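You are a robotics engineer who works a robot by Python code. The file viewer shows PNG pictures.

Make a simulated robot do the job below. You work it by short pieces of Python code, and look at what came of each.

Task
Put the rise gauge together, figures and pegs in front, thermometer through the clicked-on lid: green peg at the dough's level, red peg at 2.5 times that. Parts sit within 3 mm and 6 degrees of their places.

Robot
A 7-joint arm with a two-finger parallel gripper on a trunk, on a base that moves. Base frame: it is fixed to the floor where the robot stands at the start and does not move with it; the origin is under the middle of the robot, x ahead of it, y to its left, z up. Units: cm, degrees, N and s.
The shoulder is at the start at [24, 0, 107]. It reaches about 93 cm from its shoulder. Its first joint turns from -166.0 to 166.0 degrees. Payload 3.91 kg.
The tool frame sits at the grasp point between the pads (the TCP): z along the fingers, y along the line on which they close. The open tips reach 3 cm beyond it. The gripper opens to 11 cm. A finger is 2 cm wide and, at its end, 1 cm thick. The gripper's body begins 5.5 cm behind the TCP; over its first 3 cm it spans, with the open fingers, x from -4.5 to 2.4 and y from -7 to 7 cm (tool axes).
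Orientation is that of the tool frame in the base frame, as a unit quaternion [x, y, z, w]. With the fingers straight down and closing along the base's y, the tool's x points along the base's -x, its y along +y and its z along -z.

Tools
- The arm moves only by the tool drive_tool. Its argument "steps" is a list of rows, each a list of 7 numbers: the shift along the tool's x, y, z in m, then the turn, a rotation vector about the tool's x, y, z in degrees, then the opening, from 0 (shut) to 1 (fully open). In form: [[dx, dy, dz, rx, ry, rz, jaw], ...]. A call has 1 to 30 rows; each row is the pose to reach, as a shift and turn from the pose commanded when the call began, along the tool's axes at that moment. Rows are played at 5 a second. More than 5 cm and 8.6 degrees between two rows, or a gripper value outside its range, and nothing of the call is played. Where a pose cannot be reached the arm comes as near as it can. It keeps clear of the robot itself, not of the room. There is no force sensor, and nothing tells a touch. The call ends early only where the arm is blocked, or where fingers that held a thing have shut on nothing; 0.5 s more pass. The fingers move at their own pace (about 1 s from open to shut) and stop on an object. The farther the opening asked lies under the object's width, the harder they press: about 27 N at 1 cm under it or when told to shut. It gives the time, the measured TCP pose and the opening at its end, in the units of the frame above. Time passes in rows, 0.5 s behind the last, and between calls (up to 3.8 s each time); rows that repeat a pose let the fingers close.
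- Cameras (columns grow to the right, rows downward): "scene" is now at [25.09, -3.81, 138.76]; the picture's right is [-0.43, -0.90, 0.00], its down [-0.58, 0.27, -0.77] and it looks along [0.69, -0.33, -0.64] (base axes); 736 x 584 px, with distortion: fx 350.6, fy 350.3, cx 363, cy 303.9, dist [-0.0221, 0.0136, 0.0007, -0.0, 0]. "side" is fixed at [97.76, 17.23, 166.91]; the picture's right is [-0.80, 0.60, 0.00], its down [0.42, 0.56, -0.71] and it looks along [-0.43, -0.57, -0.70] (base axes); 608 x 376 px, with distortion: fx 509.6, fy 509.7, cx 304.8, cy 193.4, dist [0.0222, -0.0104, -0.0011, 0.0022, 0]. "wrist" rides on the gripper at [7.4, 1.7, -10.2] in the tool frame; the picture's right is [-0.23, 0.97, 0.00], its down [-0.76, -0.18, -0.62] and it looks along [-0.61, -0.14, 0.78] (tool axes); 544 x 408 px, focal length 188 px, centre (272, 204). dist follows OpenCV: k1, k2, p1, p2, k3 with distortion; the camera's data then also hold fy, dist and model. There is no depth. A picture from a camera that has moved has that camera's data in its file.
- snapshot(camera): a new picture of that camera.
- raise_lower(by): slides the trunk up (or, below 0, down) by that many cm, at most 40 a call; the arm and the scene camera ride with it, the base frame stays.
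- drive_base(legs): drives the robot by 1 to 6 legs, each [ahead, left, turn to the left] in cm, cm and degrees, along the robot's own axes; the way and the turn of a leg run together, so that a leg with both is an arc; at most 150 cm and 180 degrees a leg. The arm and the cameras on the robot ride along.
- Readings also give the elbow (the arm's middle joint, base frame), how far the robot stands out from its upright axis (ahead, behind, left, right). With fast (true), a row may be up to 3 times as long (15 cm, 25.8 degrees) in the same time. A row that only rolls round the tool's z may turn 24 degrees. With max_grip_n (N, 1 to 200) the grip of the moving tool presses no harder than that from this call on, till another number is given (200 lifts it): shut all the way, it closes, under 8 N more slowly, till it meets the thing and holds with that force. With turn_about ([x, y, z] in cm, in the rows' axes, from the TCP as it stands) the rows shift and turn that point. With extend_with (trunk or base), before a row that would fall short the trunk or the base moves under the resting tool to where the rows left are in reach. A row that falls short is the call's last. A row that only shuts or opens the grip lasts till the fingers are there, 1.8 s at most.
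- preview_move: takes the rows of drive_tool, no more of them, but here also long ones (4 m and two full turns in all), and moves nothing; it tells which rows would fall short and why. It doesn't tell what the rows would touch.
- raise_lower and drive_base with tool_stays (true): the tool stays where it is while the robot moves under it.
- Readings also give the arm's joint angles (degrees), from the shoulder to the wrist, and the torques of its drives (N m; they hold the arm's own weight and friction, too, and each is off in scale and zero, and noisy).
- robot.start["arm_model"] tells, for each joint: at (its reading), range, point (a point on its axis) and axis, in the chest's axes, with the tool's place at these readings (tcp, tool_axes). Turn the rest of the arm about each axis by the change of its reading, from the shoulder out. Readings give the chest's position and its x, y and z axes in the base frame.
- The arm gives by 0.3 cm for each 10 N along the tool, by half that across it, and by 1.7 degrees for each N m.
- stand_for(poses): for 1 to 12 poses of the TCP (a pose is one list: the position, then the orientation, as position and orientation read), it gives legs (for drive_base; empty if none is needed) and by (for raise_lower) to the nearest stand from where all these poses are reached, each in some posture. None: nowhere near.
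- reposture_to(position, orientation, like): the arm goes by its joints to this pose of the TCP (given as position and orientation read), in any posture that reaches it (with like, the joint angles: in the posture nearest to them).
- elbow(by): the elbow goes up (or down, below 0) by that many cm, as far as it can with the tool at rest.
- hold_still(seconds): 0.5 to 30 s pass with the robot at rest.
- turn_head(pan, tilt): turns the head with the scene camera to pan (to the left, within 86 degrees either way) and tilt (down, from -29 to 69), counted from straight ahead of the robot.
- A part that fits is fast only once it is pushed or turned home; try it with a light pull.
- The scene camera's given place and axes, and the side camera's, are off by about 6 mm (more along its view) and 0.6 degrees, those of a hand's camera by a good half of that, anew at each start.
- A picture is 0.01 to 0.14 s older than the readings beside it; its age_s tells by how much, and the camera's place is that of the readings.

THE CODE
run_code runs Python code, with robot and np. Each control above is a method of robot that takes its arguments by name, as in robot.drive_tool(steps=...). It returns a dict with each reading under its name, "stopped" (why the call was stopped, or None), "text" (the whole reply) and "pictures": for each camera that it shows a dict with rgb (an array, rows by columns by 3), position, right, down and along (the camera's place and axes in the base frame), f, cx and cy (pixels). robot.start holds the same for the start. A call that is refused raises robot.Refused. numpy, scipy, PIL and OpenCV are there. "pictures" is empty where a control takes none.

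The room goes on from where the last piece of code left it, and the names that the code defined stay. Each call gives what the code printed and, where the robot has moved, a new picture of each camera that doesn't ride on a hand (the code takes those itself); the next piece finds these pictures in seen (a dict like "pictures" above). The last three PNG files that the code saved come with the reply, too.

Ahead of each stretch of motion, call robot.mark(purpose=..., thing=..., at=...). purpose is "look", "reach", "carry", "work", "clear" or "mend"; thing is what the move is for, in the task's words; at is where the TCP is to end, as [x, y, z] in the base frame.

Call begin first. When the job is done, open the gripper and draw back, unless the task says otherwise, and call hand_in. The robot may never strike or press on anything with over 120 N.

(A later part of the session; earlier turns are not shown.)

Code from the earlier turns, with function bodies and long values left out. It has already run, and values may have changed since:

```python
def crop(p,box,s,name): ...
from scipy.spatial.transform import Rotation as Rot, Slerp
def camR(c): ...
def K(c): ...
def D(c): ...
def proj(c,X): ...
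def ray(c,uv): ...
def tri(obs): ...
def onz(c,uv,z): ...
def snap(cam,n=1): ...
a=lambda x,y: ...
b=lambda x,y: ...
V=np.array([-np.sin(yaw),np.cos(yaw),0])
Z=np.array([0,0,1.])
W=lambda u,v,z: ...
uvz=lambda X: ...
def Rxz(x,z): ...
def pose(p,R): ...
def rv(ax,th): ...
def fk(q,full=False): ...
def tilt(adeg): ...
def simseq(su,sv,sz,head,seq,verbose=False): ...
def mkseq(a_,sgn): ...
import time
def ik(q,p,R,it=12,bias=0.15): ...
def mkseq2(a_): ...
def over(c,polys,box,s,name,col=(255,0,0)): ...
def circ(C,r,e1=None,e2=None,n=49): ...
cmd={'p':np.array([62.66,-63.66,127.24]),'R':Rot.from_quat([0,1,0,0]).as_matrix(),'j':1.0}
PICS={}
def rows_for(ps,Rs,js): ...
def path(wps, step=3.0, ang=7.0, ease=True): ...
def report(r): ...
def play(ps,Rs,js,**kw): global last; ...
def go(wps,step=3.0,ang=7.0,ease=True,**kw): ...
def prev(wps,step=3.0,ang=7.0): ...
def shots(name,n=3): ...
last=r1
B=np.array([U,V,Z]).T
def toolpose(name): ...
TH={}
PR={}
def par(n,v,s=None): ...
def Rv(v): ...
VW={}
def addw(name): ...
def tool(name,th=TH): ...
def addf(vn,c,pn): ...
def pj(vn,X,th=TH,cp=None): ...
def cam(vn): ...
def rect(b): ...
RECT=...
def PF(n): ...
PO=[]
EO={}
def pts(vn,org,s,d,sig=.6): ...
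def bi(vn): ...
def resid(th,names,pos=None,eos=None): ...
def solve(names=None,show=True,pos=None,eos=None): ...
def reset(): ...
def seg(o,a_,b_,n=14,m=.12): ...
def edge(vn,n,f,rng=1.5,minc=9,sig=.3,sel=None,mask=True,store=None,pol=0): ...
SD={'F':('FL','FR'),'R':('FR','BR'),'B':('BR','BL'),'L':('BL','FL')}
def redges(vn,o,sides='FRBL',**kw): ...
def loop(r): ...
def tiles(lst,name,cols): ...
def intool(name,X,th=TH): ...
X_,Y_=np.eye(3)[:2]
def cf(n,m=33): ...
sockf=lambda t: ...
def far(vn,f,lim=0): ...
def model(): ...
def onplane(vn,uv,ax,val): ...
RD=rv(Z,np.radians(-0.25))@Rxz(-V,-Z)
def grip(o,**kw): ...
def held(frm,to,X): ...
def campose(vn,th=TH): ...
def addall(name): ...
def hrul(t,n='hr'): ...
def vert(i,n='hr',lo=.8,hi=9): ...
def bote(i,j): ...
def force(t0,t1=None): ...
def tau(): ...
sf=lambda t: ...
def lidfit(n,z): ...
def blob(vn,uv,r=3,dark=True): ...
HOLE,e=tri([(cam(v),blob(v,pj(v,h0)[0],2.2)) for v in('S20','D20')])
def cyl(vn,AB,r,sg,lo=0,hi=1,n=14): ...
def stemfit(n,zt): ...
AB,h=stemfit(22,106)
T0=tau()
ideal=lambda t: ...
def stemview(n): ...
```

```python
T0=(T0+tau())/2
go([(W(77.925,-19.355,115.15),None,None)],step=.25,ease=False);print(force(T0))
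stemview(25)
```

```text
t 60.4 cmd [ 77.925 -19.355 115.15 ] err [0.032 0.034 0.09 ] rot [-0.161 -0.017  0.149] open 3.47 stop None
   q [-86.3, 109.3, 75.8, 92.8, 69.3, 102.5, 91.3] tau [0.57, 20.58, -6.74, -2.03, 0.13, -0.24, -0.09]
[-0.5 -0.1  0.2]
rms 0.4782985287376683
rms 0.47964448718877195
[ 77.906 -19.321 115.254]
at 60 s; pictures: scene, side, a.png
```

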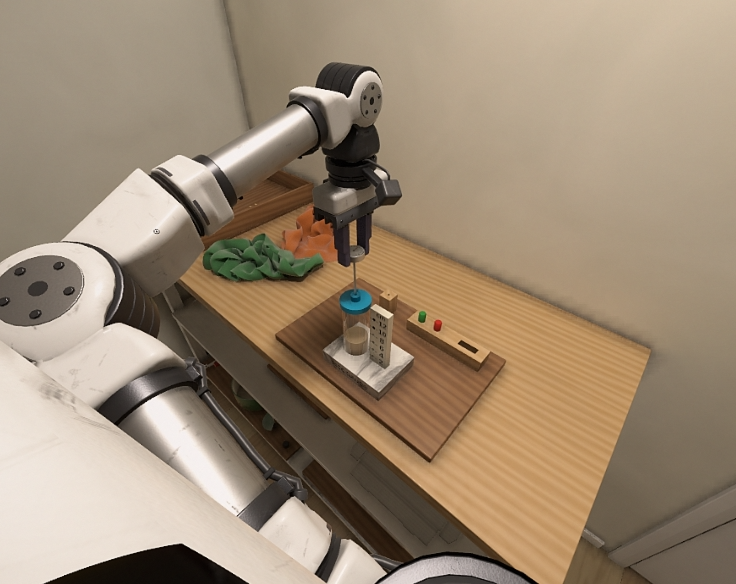

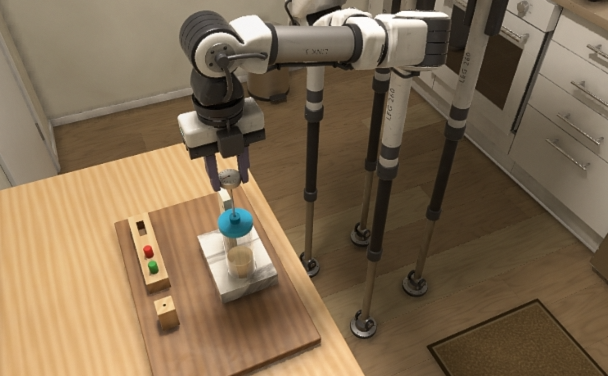

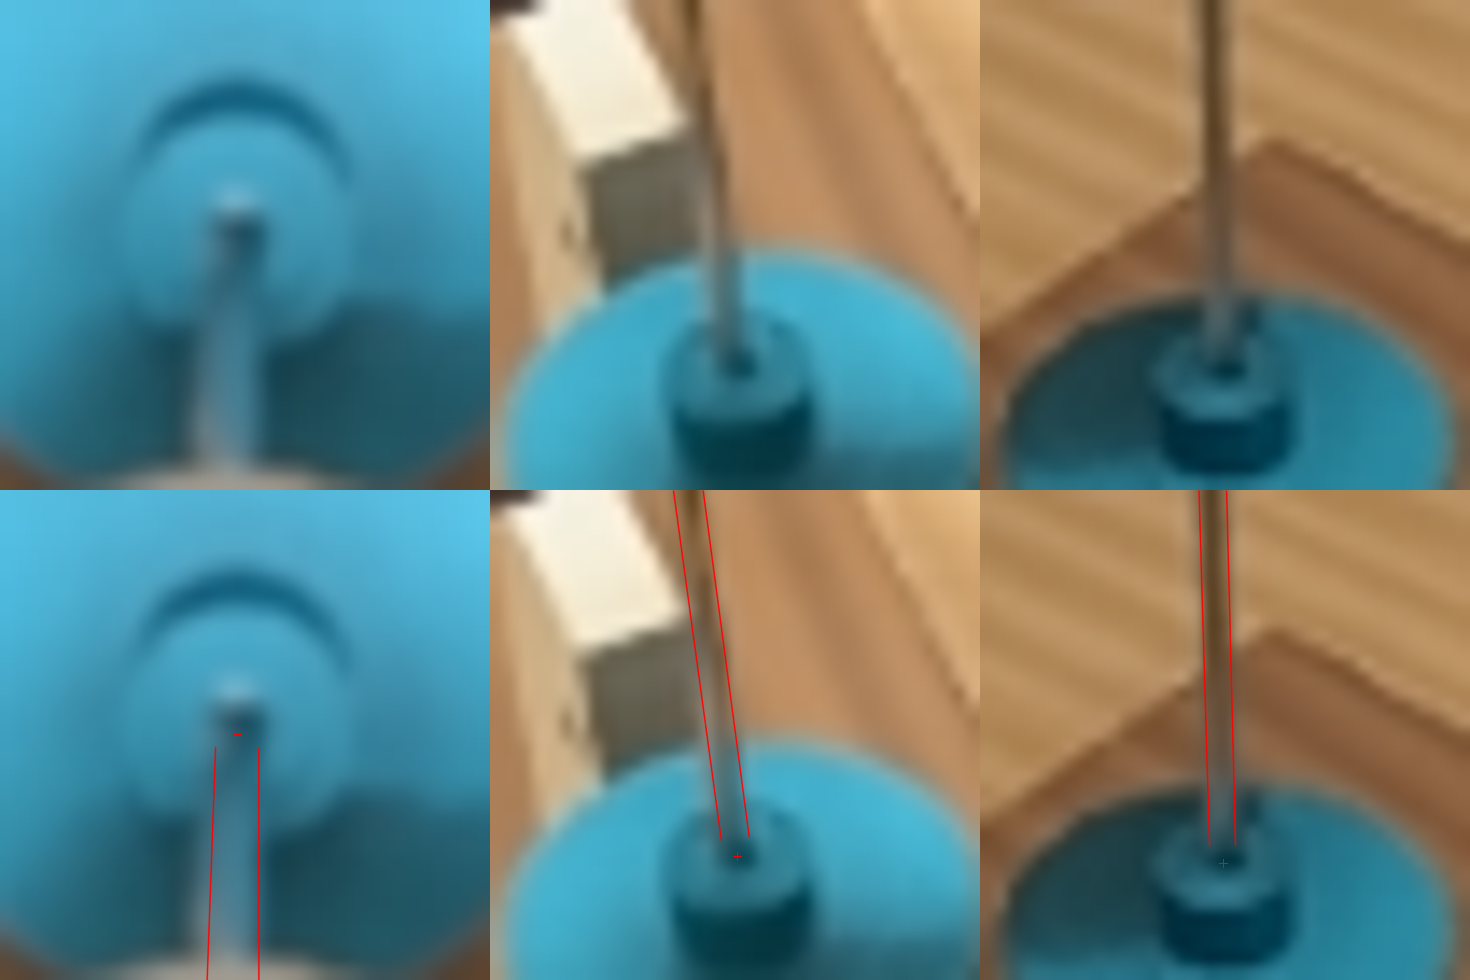

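```python
go([(W(77.90,-19.38,113.8),None,None)],step=.5,ease=False);f=force(T0);print(f)
assert f[2]<5
go([(W(77.87,-19.50,107.15),None,None)],step=.9);f=force(T0);print(f)
p=shots('p26');p['load']=1;addall('p26')
tiles([over(cam('wp26'),[],(200,100,340,240),5,None),over(cam('D26'),[],(205,180,275,280),7,None),over(cam('S26'),[],(325,265,395,365),7,None)],'a.png',3)
print('dial centre',tri([(cam(v),blob(v,pj(v,tool('p26')[0]-[0,0,1.3])[0],2.)) for v in('wp26','S26','D26')]))
```

```text
t 61.5 cmd [ 77.9  -19.38 113.8 ] err [-0.034  0.009 -0.03 ] rot [-0.161 -0.017  0.149] open 3.47 stop None
   q [-86.7, 108.2, 76.6, 94.4, 70.2, 101.3, 90.8] tau [0.75, 20.83, -6.95, -2.01, 0.12, -0.15, -0.05]
[-0.1  0.1 -0.4]
t 63.6 cmd [ 77.87 -19.5  107.15] err [-0.071  0.063  0.14 ] rot [-0.161 -0.017  0.149] open 3.47 stop None
   q [-87.8, 103.4, 81.2, 99.4, 75.0, 96.2, 89.1] tau [0.07, 21.38, -7.38, -1.58, 0.12, -0.15, -0.08]
[ 0.1  0.2 -1.5]
dial centre (array([ 77.94 , -19.493, 106.072]), [[-1.3, 1.3], [-0.7, 0.8], [-0.4, -0.5]])
at 64 s; pictures: scene, side
```

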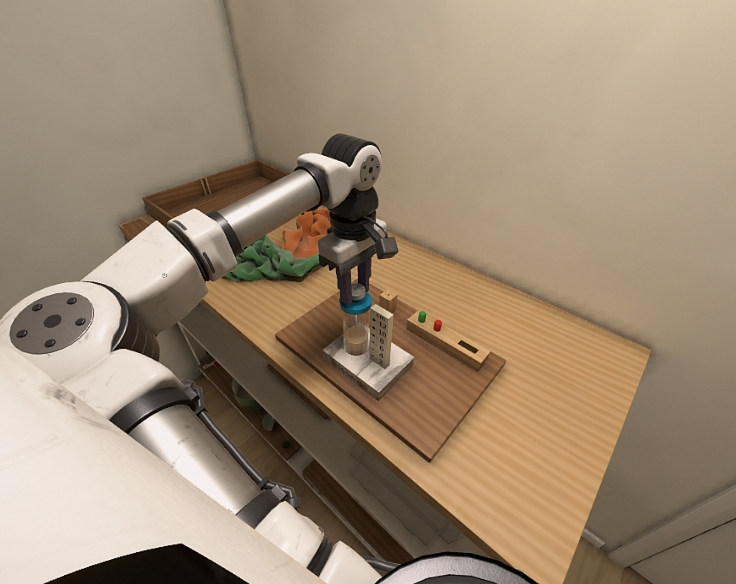

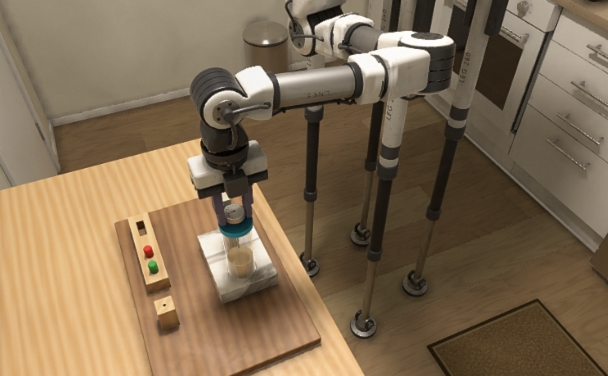

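```python
T0=tau()
robot.mark(purpose='work',thing='thermometer',at=W(77.87,-19.51,107.0).tolist())
go([(W(77.87,-19.52,106.65),None,None)],step=.2,ease=False);f=force(T0);print(f)
p=shots('p27');p['load']=1;addall('p27');print(tool('p27')[0])
tiles([over(cam('wp27'),[],(210,100,330,240),4,None),over(cam('D27'),[],(205,180,275,280),6,None),over(cam('S27'),[],(325,265,395,365),6,None)],'b.png',3)
```

```text
t 64.4 cmd [ 77.87 -19.52 106.65] err [-0.023  0.001  0.44 ] rot [-0.055 -0.25   0.059] open 3.47 stop None
   q [-87.8, 103.4, 81.3, 99.7, 75.3, 96.0, 88.9] tau [0.73, 16.21, -3.58, -0.91, -0.09, -0.09, 0.01]
[-0.   0.9 11.3]
[ 77.855 -19.5   107.137]
at 64 s; pictures: scene, side, b.png
```

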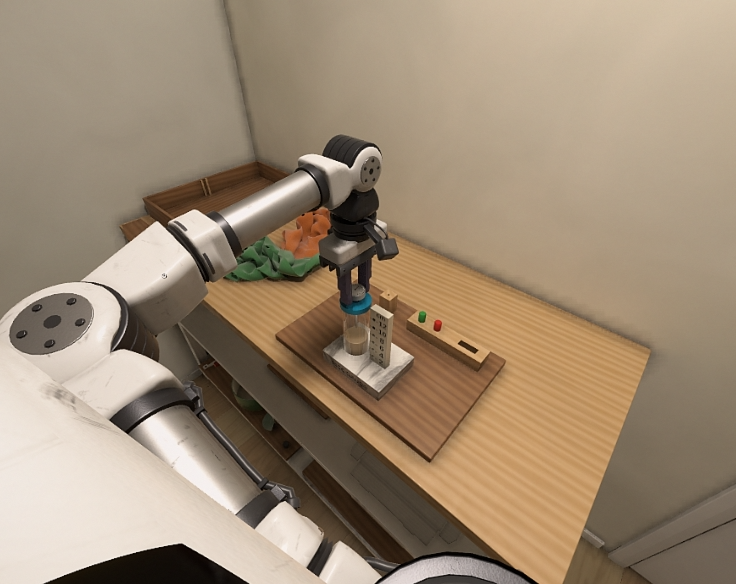

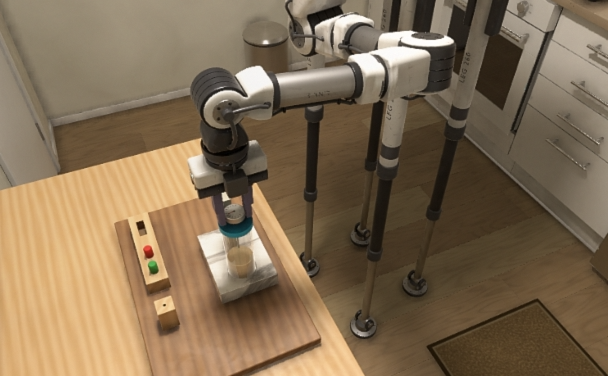

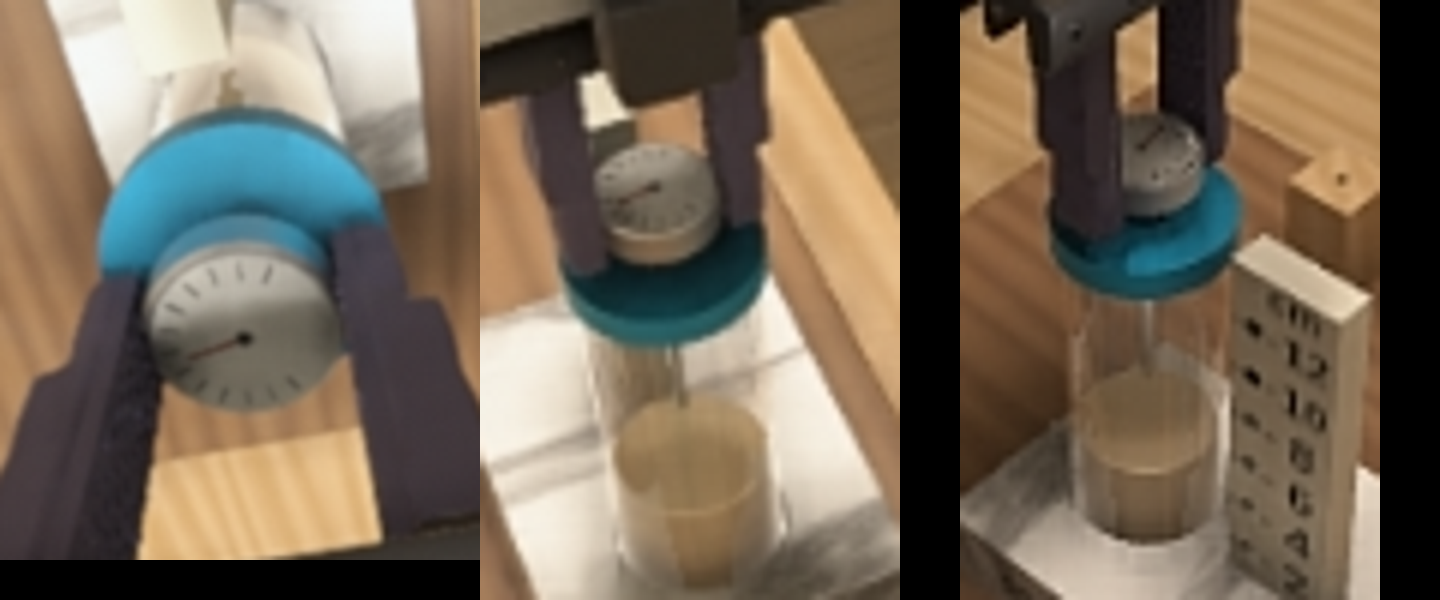

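```python
par('pg',[92.73,-25.15,93.2,.7],[1,1,1,.1]);par('pr',[92.71,-29.15,93.2,.7],[1,1,1,.1])
for it in range(3):
    for k in('pg','pr'):
        for vn in('S1','S0','D0','wp5','wp20','wp22','wp10','wp16'):
            edge(vn,k,cf(k,17),sel=None if vn in('wp20',) else far(vn,cf(k,17),0.1),rng=1.2)
            if vn not in('wp20',):
                for sg in(-1,1): edge(vn,k+str(sg),cyl(vn,lambda t,k=k:(t[k][:3],t[k][:3]-[0,0,2]),lambda t,k=k:t[k][3],sg,0,1,4),rng=1.2)
    solve(['pg','pr'],show=it==2)
Y4=rv(Z,np.radians(-.4));Ra,Rb=[Y4@R for R in tilt(15)]
Rt=lambda deg:rv(Y4@V,-np.radians(deg))@Ra
print(np.abs(Rt(90)-Rb).max())
g=TH['pg'];Gg=W(g[0],g[1],92.35)-2.0*Ra[:,2]
ps=[W(78,-19.5,111),Gg+10*Z,Gg,Gg+6*Z,W(88,-25,110),W(78,-25,113),W(70,-24.8,107),W(69.5,-24.6,97),W(71.2,-24.6,94.8),W(74,-24.6,94.8),W(70,-24.6,100.8),W(74,-24.6,100.8)]
Rs=[RD,Ra,Ra,Ra,Rt(18),Rt(48),Rt(78),Rb,Rb,Rb,Rb,Rb]
r_=robot.preview_move(steps=rows_for(ps,Rs,[.3]*len(ps)));print(r_['text'],r_.keys())
```

```text
rms 0.48328607398807866
rms 0.48188470980862896
rms 0.4797643392898465
pg [ 92.759 -25.312  92.814   0.805] +- [0.01 0.01 0.03 0.01]
pr [ 92.731 -29.302  92.872   0.786] +- [0.01 0.01 0.03 0.01]
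1.1102230246251565e-16
would fall short: row 7 (row 7: the arm would meet the robot's body; short by 0.6 cm and 2.0 degrees; another posture of the arm reaches the last pose; with extend_with the robot looks for a place from which the rows are in reach) dict_keys(['stopped', 'text', 'would fall short', 'pictures'])
at 64 s; pictures: scene, side
```

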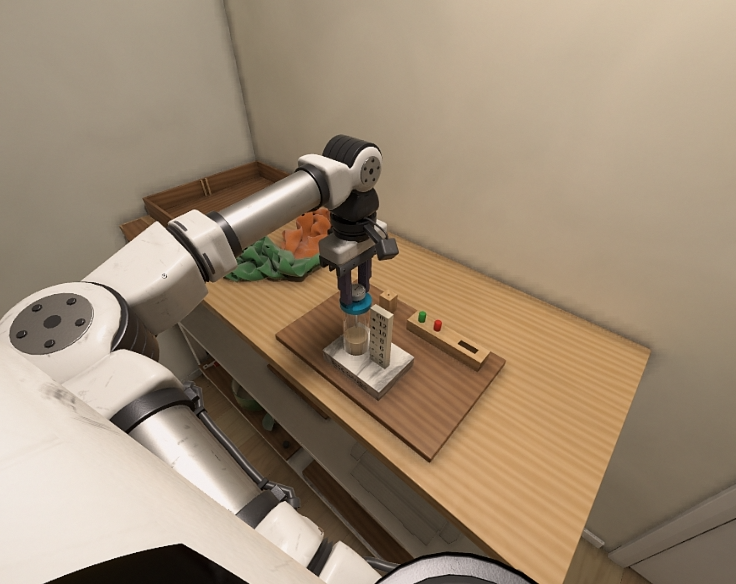

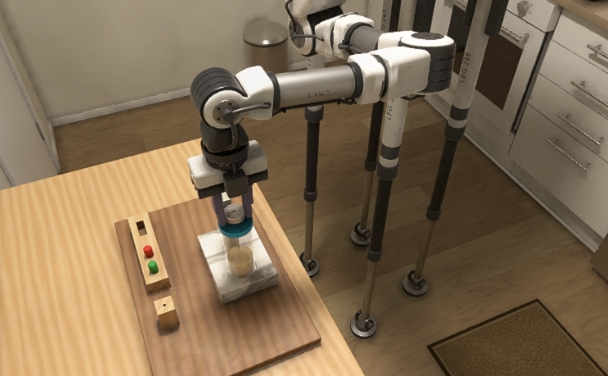

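```python
def pegpath(a_,vv,hz,umin=70):
    Ra,Rb=[Y4@R for R in tilt(a_)];Rt=lambda deg:rv(Y4@V,-np.radians(deg))@Ra
    Gg=W(92.75,-25.3,92.2)-2.0*Ra[:,2];E=lambda u:W(u,-24.6,hz)-2*Rb[:,2]
    ps=[W(78,-19.5,111),Gg+10*Z,Gg,Gg+6*Z,W(88,vv,110),W(78,vv,112),W(umin+1,vv,106),E(umin+2)+3*Z,E(73.5),E(76.5)]
    Rs=[RD,Ra,Ra,Ra,Rt(18),Rt(45),Rt(65),Rt(85),Rb,Rb]
    return ps,Rs
for a_ in(0,15,30,40):
  for vv in(-25,-15):
    for hz in(94.3,100.3):
        ps,Rs=pegpath(a_,vv,hz);print(a_,vv,hz,robot.preview_move(steps=rows_for(ps,Rs,[.3]*len(ps)))['text'][:170])
```

```text
0 -25 94.3 would fall short: row 7 (row 7: the arm would meet the robot's body; short by 0.5 cm and 1.0 degrees; another posture of the arm reaches the last pose; with extend_with t
0 -25 100.3 would fall short: row 7 (row 7: the arm would meet the robot's body; short by 0.5 cm and 1.0 degrees; another posture of the arm reaches the last pose; with extend_with t
0 -15 94.3 would fall short: row 8 (row 8: the arm would meet the robot's body; short by 10.5 cm and 18.0 degrees; another posture of the arm reaches the last pose; with extend_with
0 -15 100.3 would fall short: row 8 (row 8: the arm would meet the robot's body; short by 7.5 cm and 17.0 degrees; another posture of the arm reaches the last pose; with extend_with 
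15 -25 94.3 would fall short: row 8 (row 8: the arm would meet the robot's body; short by 6.1 cm and 16.0 degrees; another posture of the arm reaches the last pose; with extend_with 
15 -25 100.3 would fall short: row 8 (row 8: the arm would meet the robot's body; short by 1.5 cm and 12.0 degrees; another posture of the arm reaches the last pose; with extend_with 
15 -15 94.3 would fall short: row 8 (row 8: the arm would meet the robot's body; short by 7.4 cm and 12.0 degrees; another posture of the arm reaches the last pose; with extend_with 
15 -15 100.3 would fall short: row 8 (row 8: the arm would meet the robot's body; short by 4.4 cm and 9.0 degrees; another posture of the arm reaches the last pose; with extend_with t
30 -25 94.3 would fall short: row 8 (row 8: the arm would meet the robot's body; short by 7.6 cm and 21.0 degrees; another posture of the arm reaches the last pose; with extend_with 
30 -25 100.3 would fall short: row 8 (row 8: the arm would meet the robot's body; short by 1.8 cm and 21.0 degrees; another posture of the arm reaches the last pose; with extend_with 
30 -15 94.3 would fall short: row 8 (row 8: the arm would meet the robot's body; short by 10.8 cm and 19.0 degrees; another posture of the arm reaches the last pose; with extend_with
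30 -15 100.3 would fall short: row 8 (row 8: the arm would meet the robot's body; short by 8.4 cm and 19.0 degrees; another posture of the arm reaches the last pose; with extend_with 
40 -25 94.3 would fall short: row 8 (row 8: the arm would meet the robot's body; short by 5.0 cm and 14.0 degrees; another posture of the arm reaches the last pose; with extend_with 
40 -25 100.3 would fall short: row 8 (row 8: the arm would meet the robot's body; short by 1.0 cm and 13.0 degrees; another posture of the arm reaches the last pose; with extend_with 
40 -15 94.3 would fall short: row 6, 8 (row 6: the arm would meet the robot's body; short by 4.7 cm and 13.0 degrees; another posture of the arm reaches the last pose; with extend_wi
40 -15 100.3 would fall short: row 6, 9 (row 6: the arm would meet the robot's body; short by 4.7 cm and 13.0 degrees; another posture of the arm reaches the last pose; with extend_wi
at 64 s; pictures: scene, side
```

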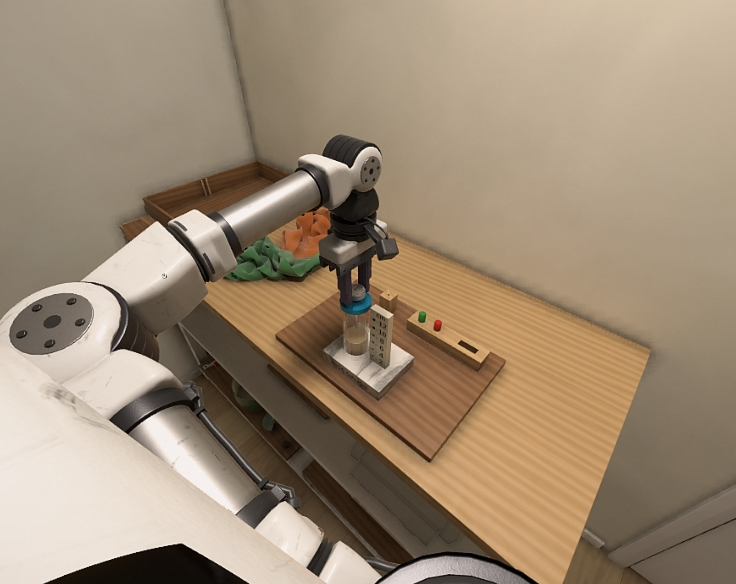

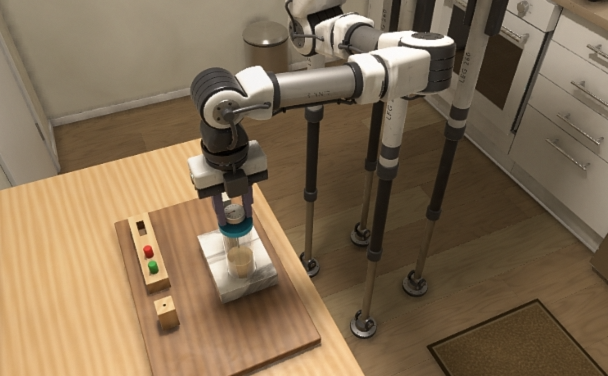

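```python
ch=np.array(last['chest position']);SH=ch+[10,0,0];print(uvz(SH),last['robot x, y, heading'])
def fullpath(a_):
    Ra,Rb=[Y4@R for R in tilt(a_)];Rt=lambda deg:rv(Y4@V,-np.radians(deg))@Ra
    ps=[W(78,-19.5,111)];Rs=[RD]
    for pv,hz in((-25.3,94.3),(-29.3,100.3)):
        Gg=W(92.75,pv,92.2)-2.0*Ra[:,2];E=lambda u:W(u,-24.6,hz)-2*Rb[:,2]
        mid=[W(88,-25,110),W(78,-25,112),W(71,-25,106),E(72)+3*Z];mR=[Rt(18),Rt(45),Rt(65),Rt(85)]
        ps+=[Gg+6*Z,Gg,Gg+6*Z]+mid+[E(73.5),E(76.5),E(71)];Rs+=[Ra]*3+mR+[Rb]*3
        if hz<95: ps+=mid[::-1][1:];Rs+=mR[::-1][1:]
    return ps,Rs
def trystand(su,sv,dh,a_,dz=0):
    ps,Rs=fullpath(a_);Rm=rv(Z,-np.radians(dh));S_=W(su,sv,SH[2]+dz)
    ps=[SH+Rm@(p-S_) for p in ps];Rs=[Rm@R for R in Rs]
    return robot.preview_move(steps=rows_for(ps,Rs,[.3]*len(ps)))['text'][:130]
for su,sv,dh in((45,-57,25),(45,-57,40),(43,-57,50),(43,-57,65),(40,-52,50),(40,-52,65)):
    for a_ in(15,):
        print(su,sv,dh,a_,trystand(su,sv,dh,a_))
```

```text
[ 44.723 -57.139 114.05 ] [7.14, -65.38, 0.0]
45 -57 25 15 every row is in reach
45 -57 40 15 every row is in reach
43 -57 50 15 every row is in reach
43 -57 65 15 every row is in reach
40 -52 50 15 every row is in reach
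40 -52 65 15 every row is in reach
at 64 s; pictures: scene, side
```

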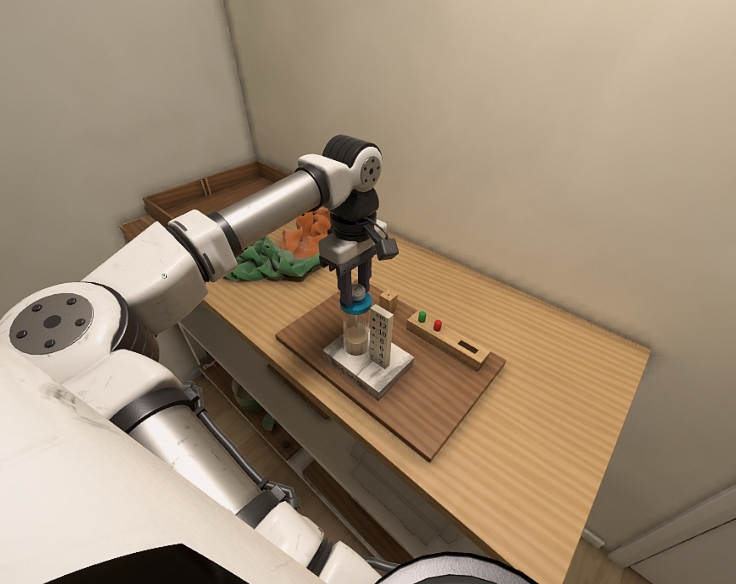

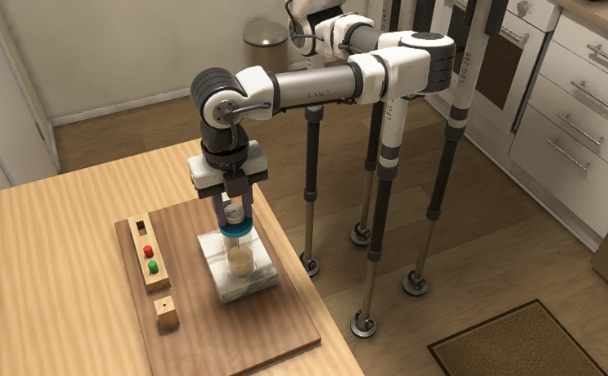

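```python
print(trystand(40.6,-58.9,35,15),trystand(44.7,-57,35,15))
robot.mark(purpose='clear',thing='thermometer',at=W(77.87,-19.52,107.1).tolist())
play([W(77.87,-19.52,107.08)]*2,[RD]*2,[cmd['j'],5.5/11])
Gg=W(92.75,-25.3,92.2)-2.0*Ra[:,2]
robot.mark(purpose='reach',thing='green peg',at=Gg.tolist())
sl=Slerp([0,1],Rot.from_matrix([RD,Ra]))
go([(W(78,-19.55,110.6),None,5.5),(W(85,-22,112.5),sl(.45).as_matrix(),4.5),(Gg+12*Z,Ra,3.2)],step=3,ang=7.5)
p=shots('p28');addall('p28')
r1=robot.drive_base(legs=[[0,-14.5,35]],tool_stays=True);print(r1['stopped'])
last=robot.turn_head(pan=-5,tilt=42);print(last['text']);report(last)
p=shots('p29')
tiles([over(PICS[n]['wrist'],[],(100,0,440,245),2.5,None) for n in('p28','p29')],'a.png',2)
```

```text
every row is in reach every row is in reach
t 65.3 cmd [ 77.87 -19.52 107.08] err [-0.01  -0.057 -0.04 ] rot [-0.055 -0.25  -0.012] open 5.46 stop None
   q [-87.9, 103.4, 81.3, 99.8, 75.3, 95.9, 88.9] tau [0.44, 20.78, -7.26, -1.84, 0.07, -0.06, -0.04]
t 68.8 cmd [ 93.268 -25.304 106.132] err [-0.143 -0.133  0.028] rot [ 0.098 -0.082  0.285] open 3.24 stop None
   q [-52.5, 110.4, 100.9, 68.7, 66.9, 102.7, -1.2] tau [0.21, 26.95, -6.27, -2.35, 0.15, 0.17, -0.08]
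None
time_s: 75.7
position: [85.7, -45.08, 106.25]
orientation: [0.985, -0.109, -0.13, -0.016]
opening: 3.24
joint angles: [-17.3, 109.8, 99.8, 68.4, 67.9, 103.6, -1.5]
joint torques: [0.43, 26.46, -5.99, -2.44, 0.09, 0.28, -0.05]
elbow: [55.14, -40.34, 125.47]
trunk travel left (down, up): [-65.5, 2.8]
robot x, y, heading: [12.08, -78.99, 35.1]
stands out: [89.3, 34.0, 34.0, 34.0]
chest position: [23.3, -71.2, 113.96]
chest axes: [[0.8193, 0.5734, 0.0], [-0.5734, 0.8193, 0.0], [0.0, 0.0, 1.0]]
head pan, tilt: [-5.1, 42.1]
t 75.7 cmd [ 93.268 -25.304 106.132] err [ 0.113 -0.322  0.118] rot [0.183 0.056 0.147] open 3.24 stop None
   q [-17.3, 109.8, 99.8, 68.4, 67.9, 103.6, -1.5] tau [0.43, 26.46, -5.99, -2.44, 0.09, 0.28, -0.05]
at 76 s; pictures: scene, side, a.png
```

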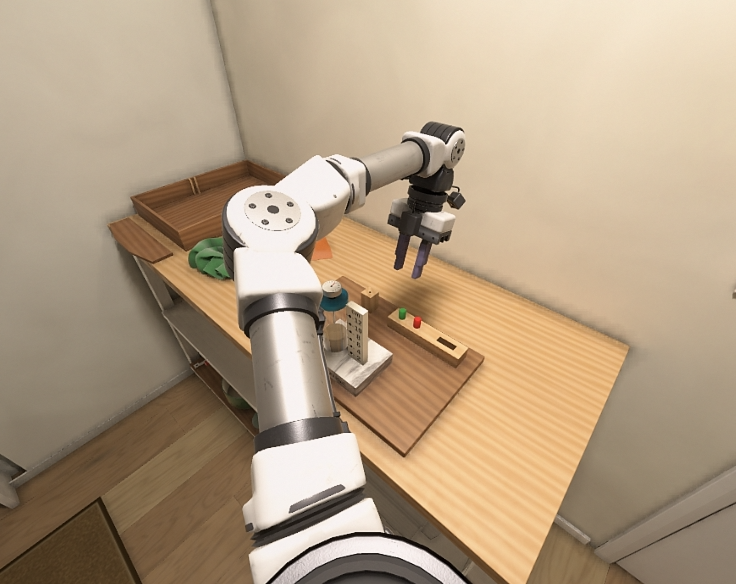

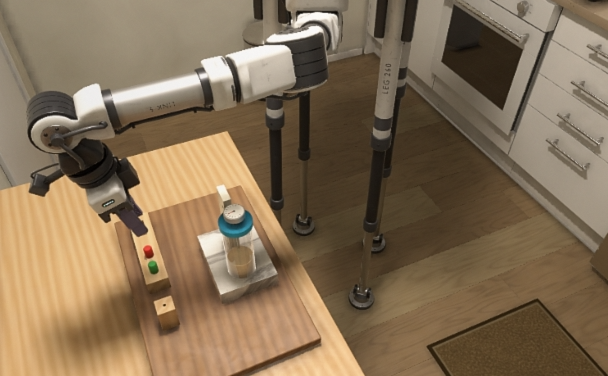

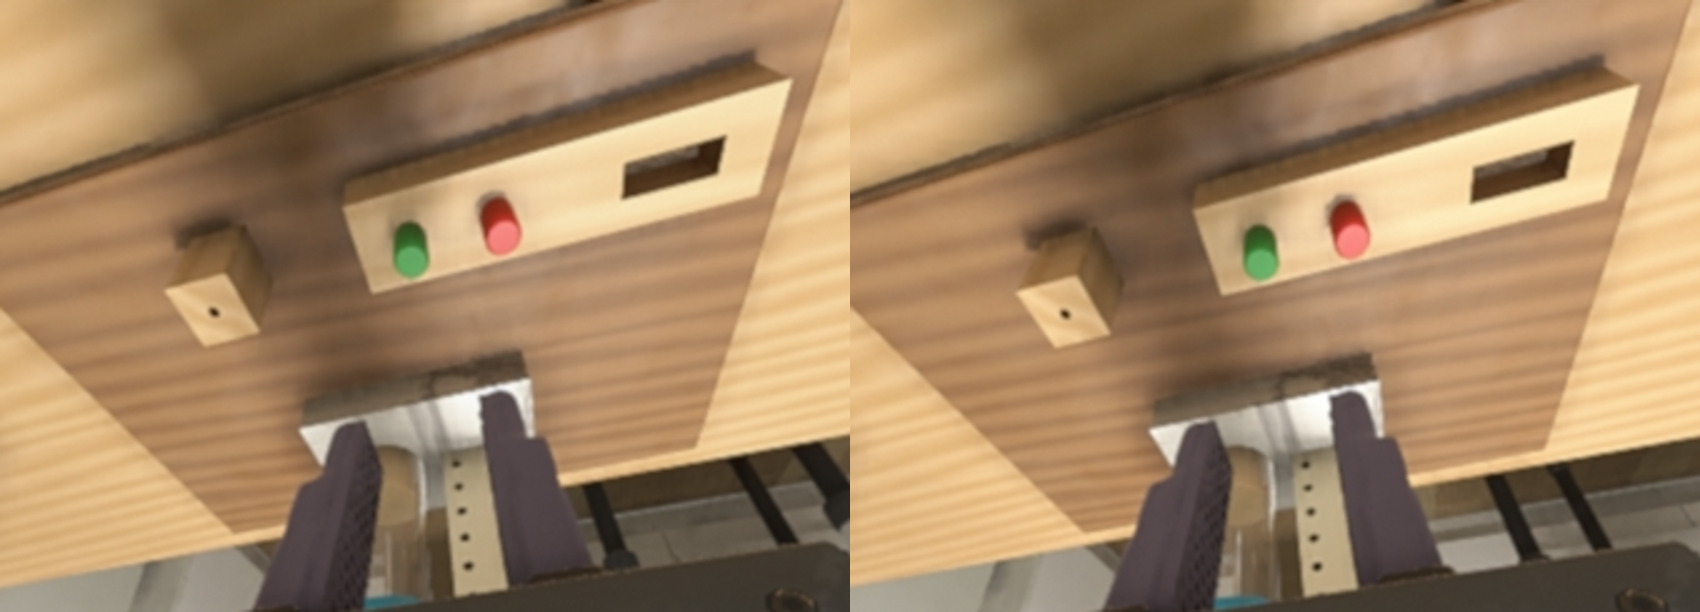

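```python
class Trk(dict):
    def __getitem__(s,k): s.used.add(k);return dict.__getitem__(s,k)
def solve(names=None,show=True,pos=None,eos=None,it=6):
    names=list(names or TH);pos=PO if pos is None else pos;eos=EO if eos is None else eos
    blocks=[]
    for b_ in [([p],{}) for p in pos]+[([],{k:v}) for k,v in eos.items()]:
        t=Trk(TH);t.used=set();resid(t,[],*b_);u=[n for n in names if n in t.used]
        if u: blocks.append((b_,u))
    off=dict(zip(names,np.cumsum([0]+[len(TH[n]) for n in names])));N=sum(len(TH[n]) for n in names)
    def raw(t,b_):
        if b_[0]: return resid(t,[],*b_),None
        (vn,n),(f,idx,uv,nr,sg,sig)=next(iter(b_[1].items()))
        e=((pj(vn,f(t)[idx],t)-uv)*nr).sum(1)-sg*t['bias'][bi(vn)];return e/sig,1/(1+(e/.3)**2)
    for k in range(it):
        H=np.eye(N)*1e-4;g=np.zeros(N);ss=[]
        for b_,u in blocks:
            r0,w=raw(TH,b_);w=np.ones(len(r0)) if w is None else w;J=[];ix=[];ss+=list(r0**2*w)
            for n in u:
                for j in range(len(TH[n])):
                    t=dict(TH);t[n]=TH[n].copy();t[n][j]+=1e-4;J.append((raw(t,b_)[0]-r0)/1e-4);ix.append(off[n]+j)
            J=np.array(J);H[np.ix_(ix,ix)]+=(J*w)@J.T;g[ix]+=(J*w)@r0
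        for n in names:
            if n in PR:
                ix=np.arange(len(TH[n]))+off[n];H[ix,ix]+=1/PR[n][1]**2;g[ix]+=(TH[n]-PR[n][0])/PR[n][1]**2
        C=np.linalg.inv(H);dx=-C@g
        for n in names: TH[n]=TH[n]+dx[off[n]:off[n]+len(TH[n])]
        if np.abs(dx).max()<2e-3: break
    sd=np.sqrt(np.diag(C))
    if show:
        print('rms',np.sqrt(np.mean(ss)).round(2))
        for n in names:
            if show is True or n in show: print(n,TH[n],'+-',sd[off[n]:off[n]+len(TH[n])].round(2))
par('off',np.zeros(6),[.3,.3,.1,.08,.08,.3])
def tool(name,th=TH):
    v=VW['w'+name];d=th['t'+name];p,R=v['p']+d[:3],Rv(d[3:])@v['R']
    if int(name[1:])>=29:
        o=th['off'];c=np.array([85,-25,98.]);Ro=Rv(o[3:]);p,R=c+o[:3]+Ro@(p-c),Ro@R
    return p,R
PICS['p29']['load']=1;addw('p29');addf('S29',PICS['p29']['scene'],'cS2');addf('D29',PICS['p29']['side'],'cD');TH['cS2']=TH['cS1'].copy()
def addall(name):
    addw(name);p=PICS[name];k=name[1:]
    addf('D'+k,p['side'],'cD');addf('S'+k,p['scene'],'cS2');VW['S'+k]['p']=VW['S29']['p'];VW['S'+k]['R']=VW['S29']['R'];par('xS'+k,np.zeros(6),[.04]*3+[.06]*3)
for k in [k for k in EO if k[1][:2] in('pg','pr')]: EO.pop(k)
for rng in(2.5,1.5,1.2):
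    for v in('wp28','wp29'): redges(v,'rack',rng=rng);redges(v,'base','B',rng=rng)
    redges('S29','rack','FLR',rng=rng);redges('S29','base','R',rng=rng);edge('S29','l20',cf('l20'),rng=rng,sel=~far('S29',cf('l20'),0));redges('S29','board','RB',rng=rng,sig=.5)
    solve(['tp28','tp29','off','cS2'],show=rng==1.2)
par('pg',[92.75,-25.15,93.2,.7],[1,1,1,.1]);par('pr',[92.72,-29.15,93.2,.7],[1,1,1,.1])
pegm=lambda:[circ(TH[k][:3]-[0,0,dz],TH[k][3],X_,Y_) for k in('pg','pr') for dz in(0,2)]
tiles([over(cam(v),m,bx,s,None) for m in([],pegm()+model()[2:3]) for v,bx,s in(('wp29',(245,62,320,125),7),('D0',(130,240,172,279),12),('S29',(388,300,430,336),12))],'a.png',3)
```

```text
rms 0.3
tp28 [-0.033  0.031 -0.037  0.046  0.054 -0.049] +- [0.02 0.02 0.02 0.05 0.05 0.05]
tp29 [-0.002  0.002  0.004  0.023  0.035 -0.   ] +- [0.04 0.04 0.04 0.06 0.06 0.06]
off [-0.096  0.131  0.024  0.039  0.06   0.013] +- [0.05 0.05 0.04 0.08 0.07 0.1 ]
cS2 [-0.361  0.074  0.046  0.339  0.042 -0.756] +- [0.35 0.29 0.18 0.17 0.3  0.19]
at 76 s; pictures: a.png
```

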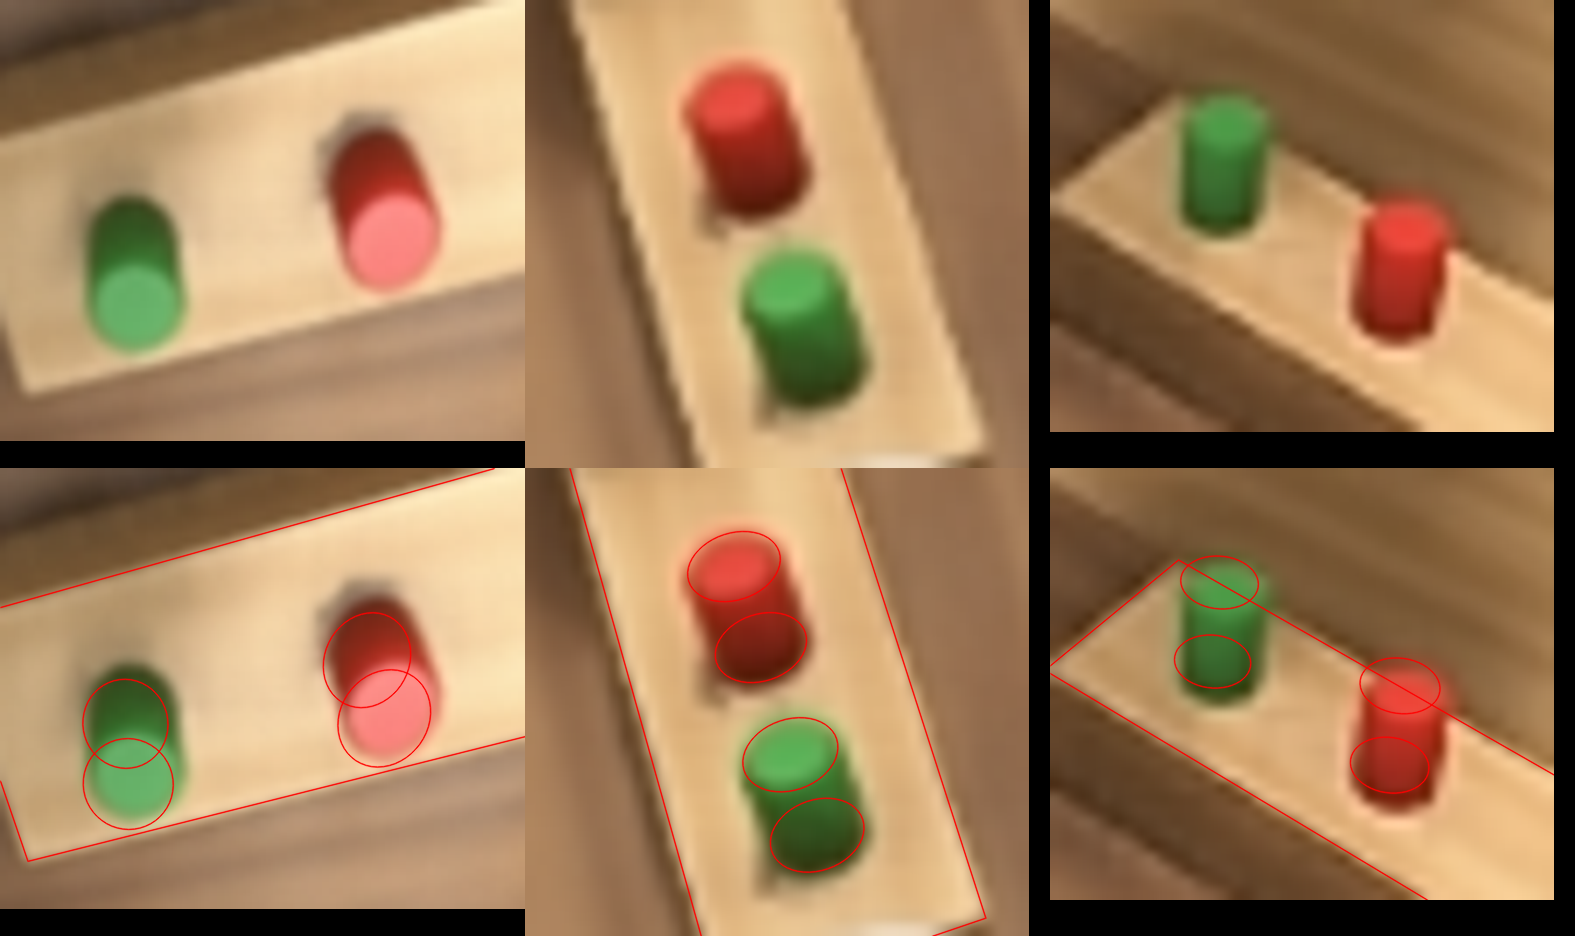

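```python
par('pg',[92.76,-25.27,93.08,.75],[1,1,.03,.03]);par('pr',[92.73,-29.27,93.08,.75],[1,1,.03,.03])
def pegedges(vn,k,top=False):
    edge(vn,k,cf(k,17),sel=None if top else far(vn,cf(k,17),0.1),rng=1.3)
    if not top:
        for sg in(-1,1): edge(vn,k+str(sg),cyl(vn,lambda t,k=k:(t[k][:3],t[k][:3]-[0,0,2]),lambda t,k=k:t[k][3],sg,0,1,4),rng=1.3)
        fb=lambda t,k=k:circ(np.r_[t[k][:2],t['rack'][2]],t[k][3],X_,Y_,17);edge(vn,k+'b',fb,sel=~far(vn,fb,.1),rng=1.3)
for it in range(2):
    for k in('pg','pr'):
        for vn in('S1','S0','D0','wp5','wp20','wp22','wp16','wp28','wp29','S29'): pegedges(vn,k,vn=='wp20')
    solve(['pg','pr'],show=it==1)
# standing scale
par('R2',[77.75,-25.70,88.72,0,0,-.4],[.05,.05,.05,1,2,1]);par('ho',[1.11,3.55],[.05,.05])
def rp(t,X,n='R2'): return t[n][:3]+np.atleast_2d(X)@Rv(t[n][3:]).T
def hole(t,i,side=-1,n='R2'): return rp(t,[side*.7,t['ho'][0],t['ho'][1]+i-2],n)[0]
RECT['R2']=lambda t:rp(t,np.array([[-.7,2,15.78],[-.7,-2,15.78],[.7,-2,15.78],[.7,2,15.78]]))
for rng in(2,1.2):
    for vn in('wp22','wp24','S22','S29','D22'):
        for s_ in 'FRBL': edge(vn,'R2'+s_,seg('R2',*SD[s_],n=6,m=.28),rng=rng)
    PO[:]=[p for p in PO if p[1]!='hole2']
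    for vn,side,hs in(('wp28',1,(2,4,6,8,10)),('wp29',1,(2,4,6,8,10)),('S22',-1,(8,10,12)),('S29',-1,(8,10,12))):
        for i in hs: PO.append((vn,'hole2',lambda t,i=i,side=side:hole(t,i,side),blob(vn,pj(vn,hole(TH,i,side))[0],2.5),.3))
    solve(['R2','ho'])
t0=time.time();solve(show=['wm','off','base','slot','rack','pg','pr','R2','ho','fing','l20']);print(time.time()-t0)
print(hole(TH,4),hole(TH,10),tool('p29')[0],uvz(cmd['p']))
m=[hole(TH,i,1)[None] for i in(2,4,6,8,10)]
tiles([over(cam('wp29'),m,(260,170,320,240),9,None),over(cam('S29'),[hole(TH,i)[None] for i in(2,4,6,8,10,12)]+[loop(RECT['R2'](TH))],(320,298,380,368),9,None)],'b.png',2)
```

```text
rms 0.45
pg [ 92.763 -25.303  92.982   0.782] +- [0.01 0.   0.02 0.  ]
pr [ 92.732 -29.301  92.976   0.776] +- [0.01 0.   0.02 0.  ]
rms 0.66
R2 [ 77.848 -25.716  88.787   0.214  -0.311  -1.213] +- [0.04 0.04 0.02 0.14 0.14 0.5 ]
ho [1.113 3.494] +- [0.02 0.02]
rms 0.66
R2 [ 77.846 -25.715  88.787   0.225  -0.325  -1.445] +- [0.04 0.04 0.02 0.14 0.14 0.49]
ho [1.114 3.494] +- [0.02 0.02]
rms 0.38
wm [-0.36   0.127  0.12   0.104  0.277  0.021] +- [0.02 0.02 0.03 0.03 0.04 0.04]
base [ 77.787 -22.705  91.018  -0.391  10.979  14.99 ] +- [0.01 0.02 0.02 0.05 0.01 0.01]
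slot [ 77.766 -25.713   1.503   4.055] +- [0.02 0.02 0.02 0.03]
rack [ 92.733 -31.809  91.044  -0.332   3.999  17.983] +- [0.02 0.02 0.02 0.06 0.01 0.01]
fing [0.935 2.728 0.123] +- [0.01 0.05 0.02]
l20 [ 77.838 -19.562 103.68    2.931] +- [0.01 0.02 0.03 0.  ]
pg [ 92.767 -25.314  93.049   0.79 ] +- [0.02 0.02 0.02 0.  ]
pr [ 92.739 -29.31   93.054   0.781] +- [0.02 0.02 0.02 0.  ]
off [-0.122  0.113  0.019 -0.007  0.031 -0.029] +- [0.05 0.05 0.04 0.07 0.07 0.09]
R2 [ 77.793 -25.723  88.839   0.169  -0.132  -0.82 ] +- [0.04 0.04 0.03 0.15 0.15 0.48]
ho [1.111 3.519] +- [0.02 0.02]
4.321381092071533
[ 77.096 -24.617  94.36 ] [ 77.082 -24.635 100.36 ] [ 93.29  -25.518 106.206] [ 93.268 -25.304 106.132]
at 76 s; pictures: b.png
```

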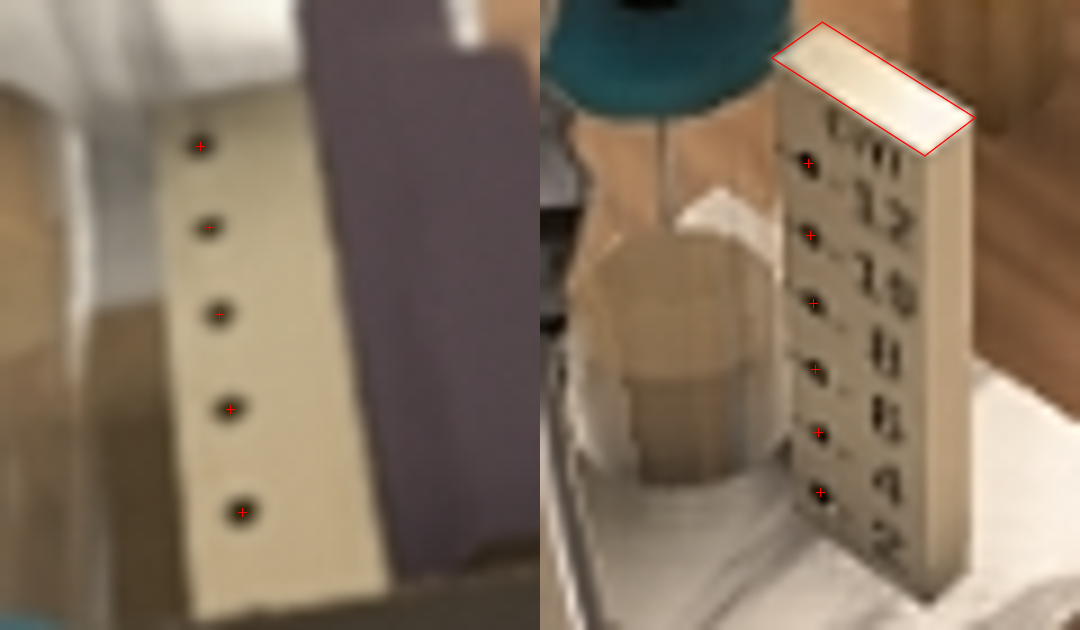

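```python
g=TH['pg'];Gg=W(g[0],g[1],92.3)-2.0*Ra[:,2]
go([(Gg+2.6*Z+.1*V,Ra,3.0)],step=2.5)
def pegview(n,ks=('pg','pr')):
    p=shots('p%d'%n);p['load']=1;addall('p%d'%n);w='wp%d'%n
    for rng in(2.5,1.3):
        redges(w,'rack','BLF',rng=rng)
        for k in ks: pegedges(w,k)
        solve(['tp%d'%n,'off'],show=False)
    e=tool('p%d'%n)[0]-uvz(cmd['p']);print('tool',tool('p%d'%n)[0],'tool-cmd',e,'rot',Rot.from_matrix(tool('p%d'%n)[1]@(B.T@cmd['R']).T).as_rotvec(degrees=True))
    tiles([over(cam(w),pegm(),(200,90,350,240),4,None),over(cam('D%d'%n),[],(120,225,180,285),10,None)],'a.png',2)
    return e
e=pegview(30);T0=tau()
```

```text
t 77.1 cmd [ 93.284 -25.217  96.832] err [ 0.165 -0.158 -0.102] rot [0.159 0.282 0.15 ] open 2.96 stop None
   q [-17.6, 102.9, 104.0, 71.5, 72.5, 96.3, -3.4] tau [0.05, 26.8, -6.33, -1.82, 0.09, 0.18, -0.08]
tool [ 93.274 -25.359  96.879] tool-cmd [-0.01  -0.142  0.047] rot [0.194 0.224 0.173]
at 77 s; pictures: scene, side, a.png
```

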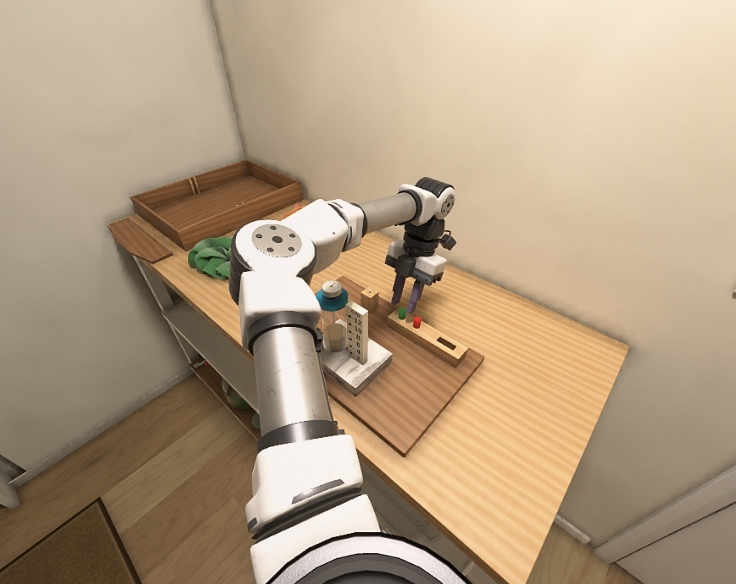

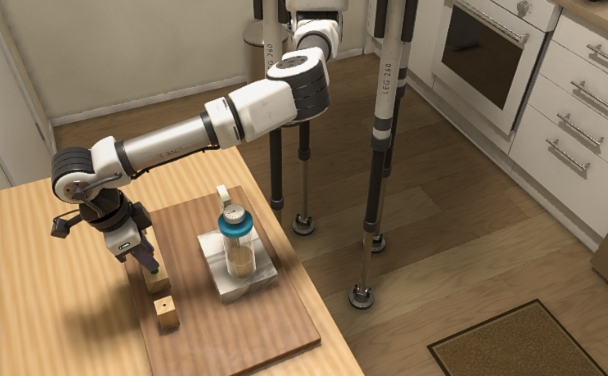

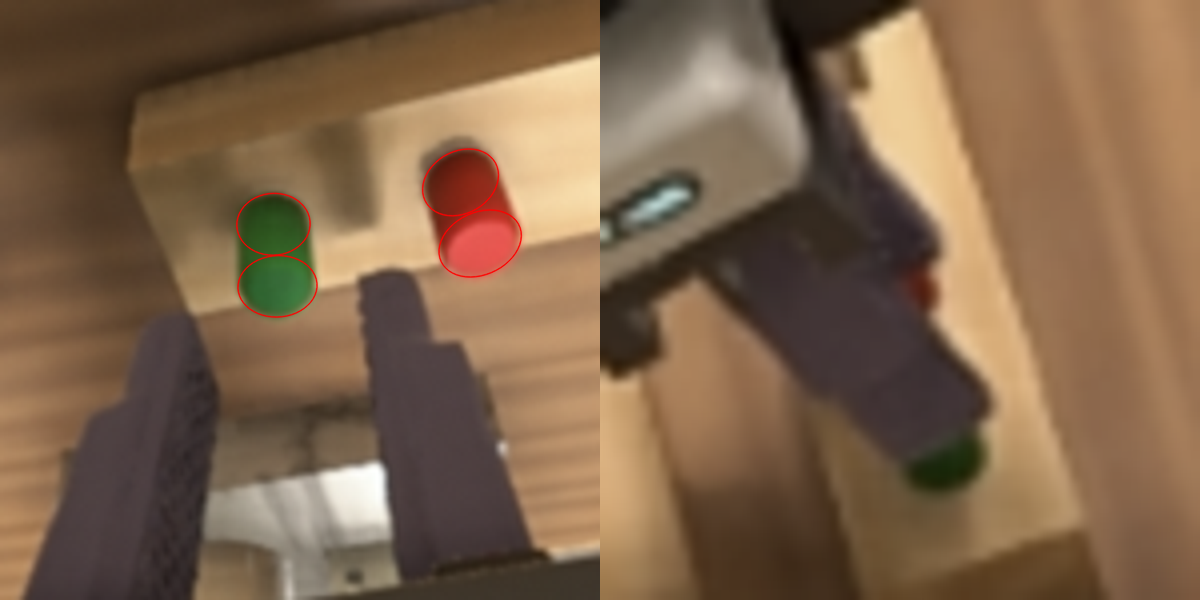

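```python
cmd['p']=cmd['p']+W(*e);cmd['R']=B@Rv([.15,.12,.1])@B.T@cmd['R']
go([(Gg,Ra,2.8)],step=1.2);print(force(T0))
grip(0)
e=pegview(31,('pr',))
```

```text
t 78.3 cmd [ 93.284 -25.317  94.232] err [0.163 0.044 0.058] rot [0.171 0.169 0.148] open 2.96 stop None
   q [-17.3, 100.9, 105.3, 71.4, 73.8, 94.4, -3.6] tau [0.8, 26.61, -6.2, -2.06, 0.13, 0.23, 0.0]
[ 0.  -0.   0.1]
t 79.1 cmd [ 93.284 -25.317  94.232] err [0.151 0.052 0.068] rot [-0.256 -0.119  0.217] open 1.47 stop None
   q [-17.6, 100.8, 105.1, 71.6, 73.7, 94.2, -3.4] tau [0.49, 26.78, -6.24, -1.92, 0.07, 0.32, -0.05]
tool [ 93.351 -25.277  94.244] tool-cmd [0.066 0.041 0.012] rot [-0.224 -0.112  0.17 ]
at 79 s; pictures: scene, side, a.png
```

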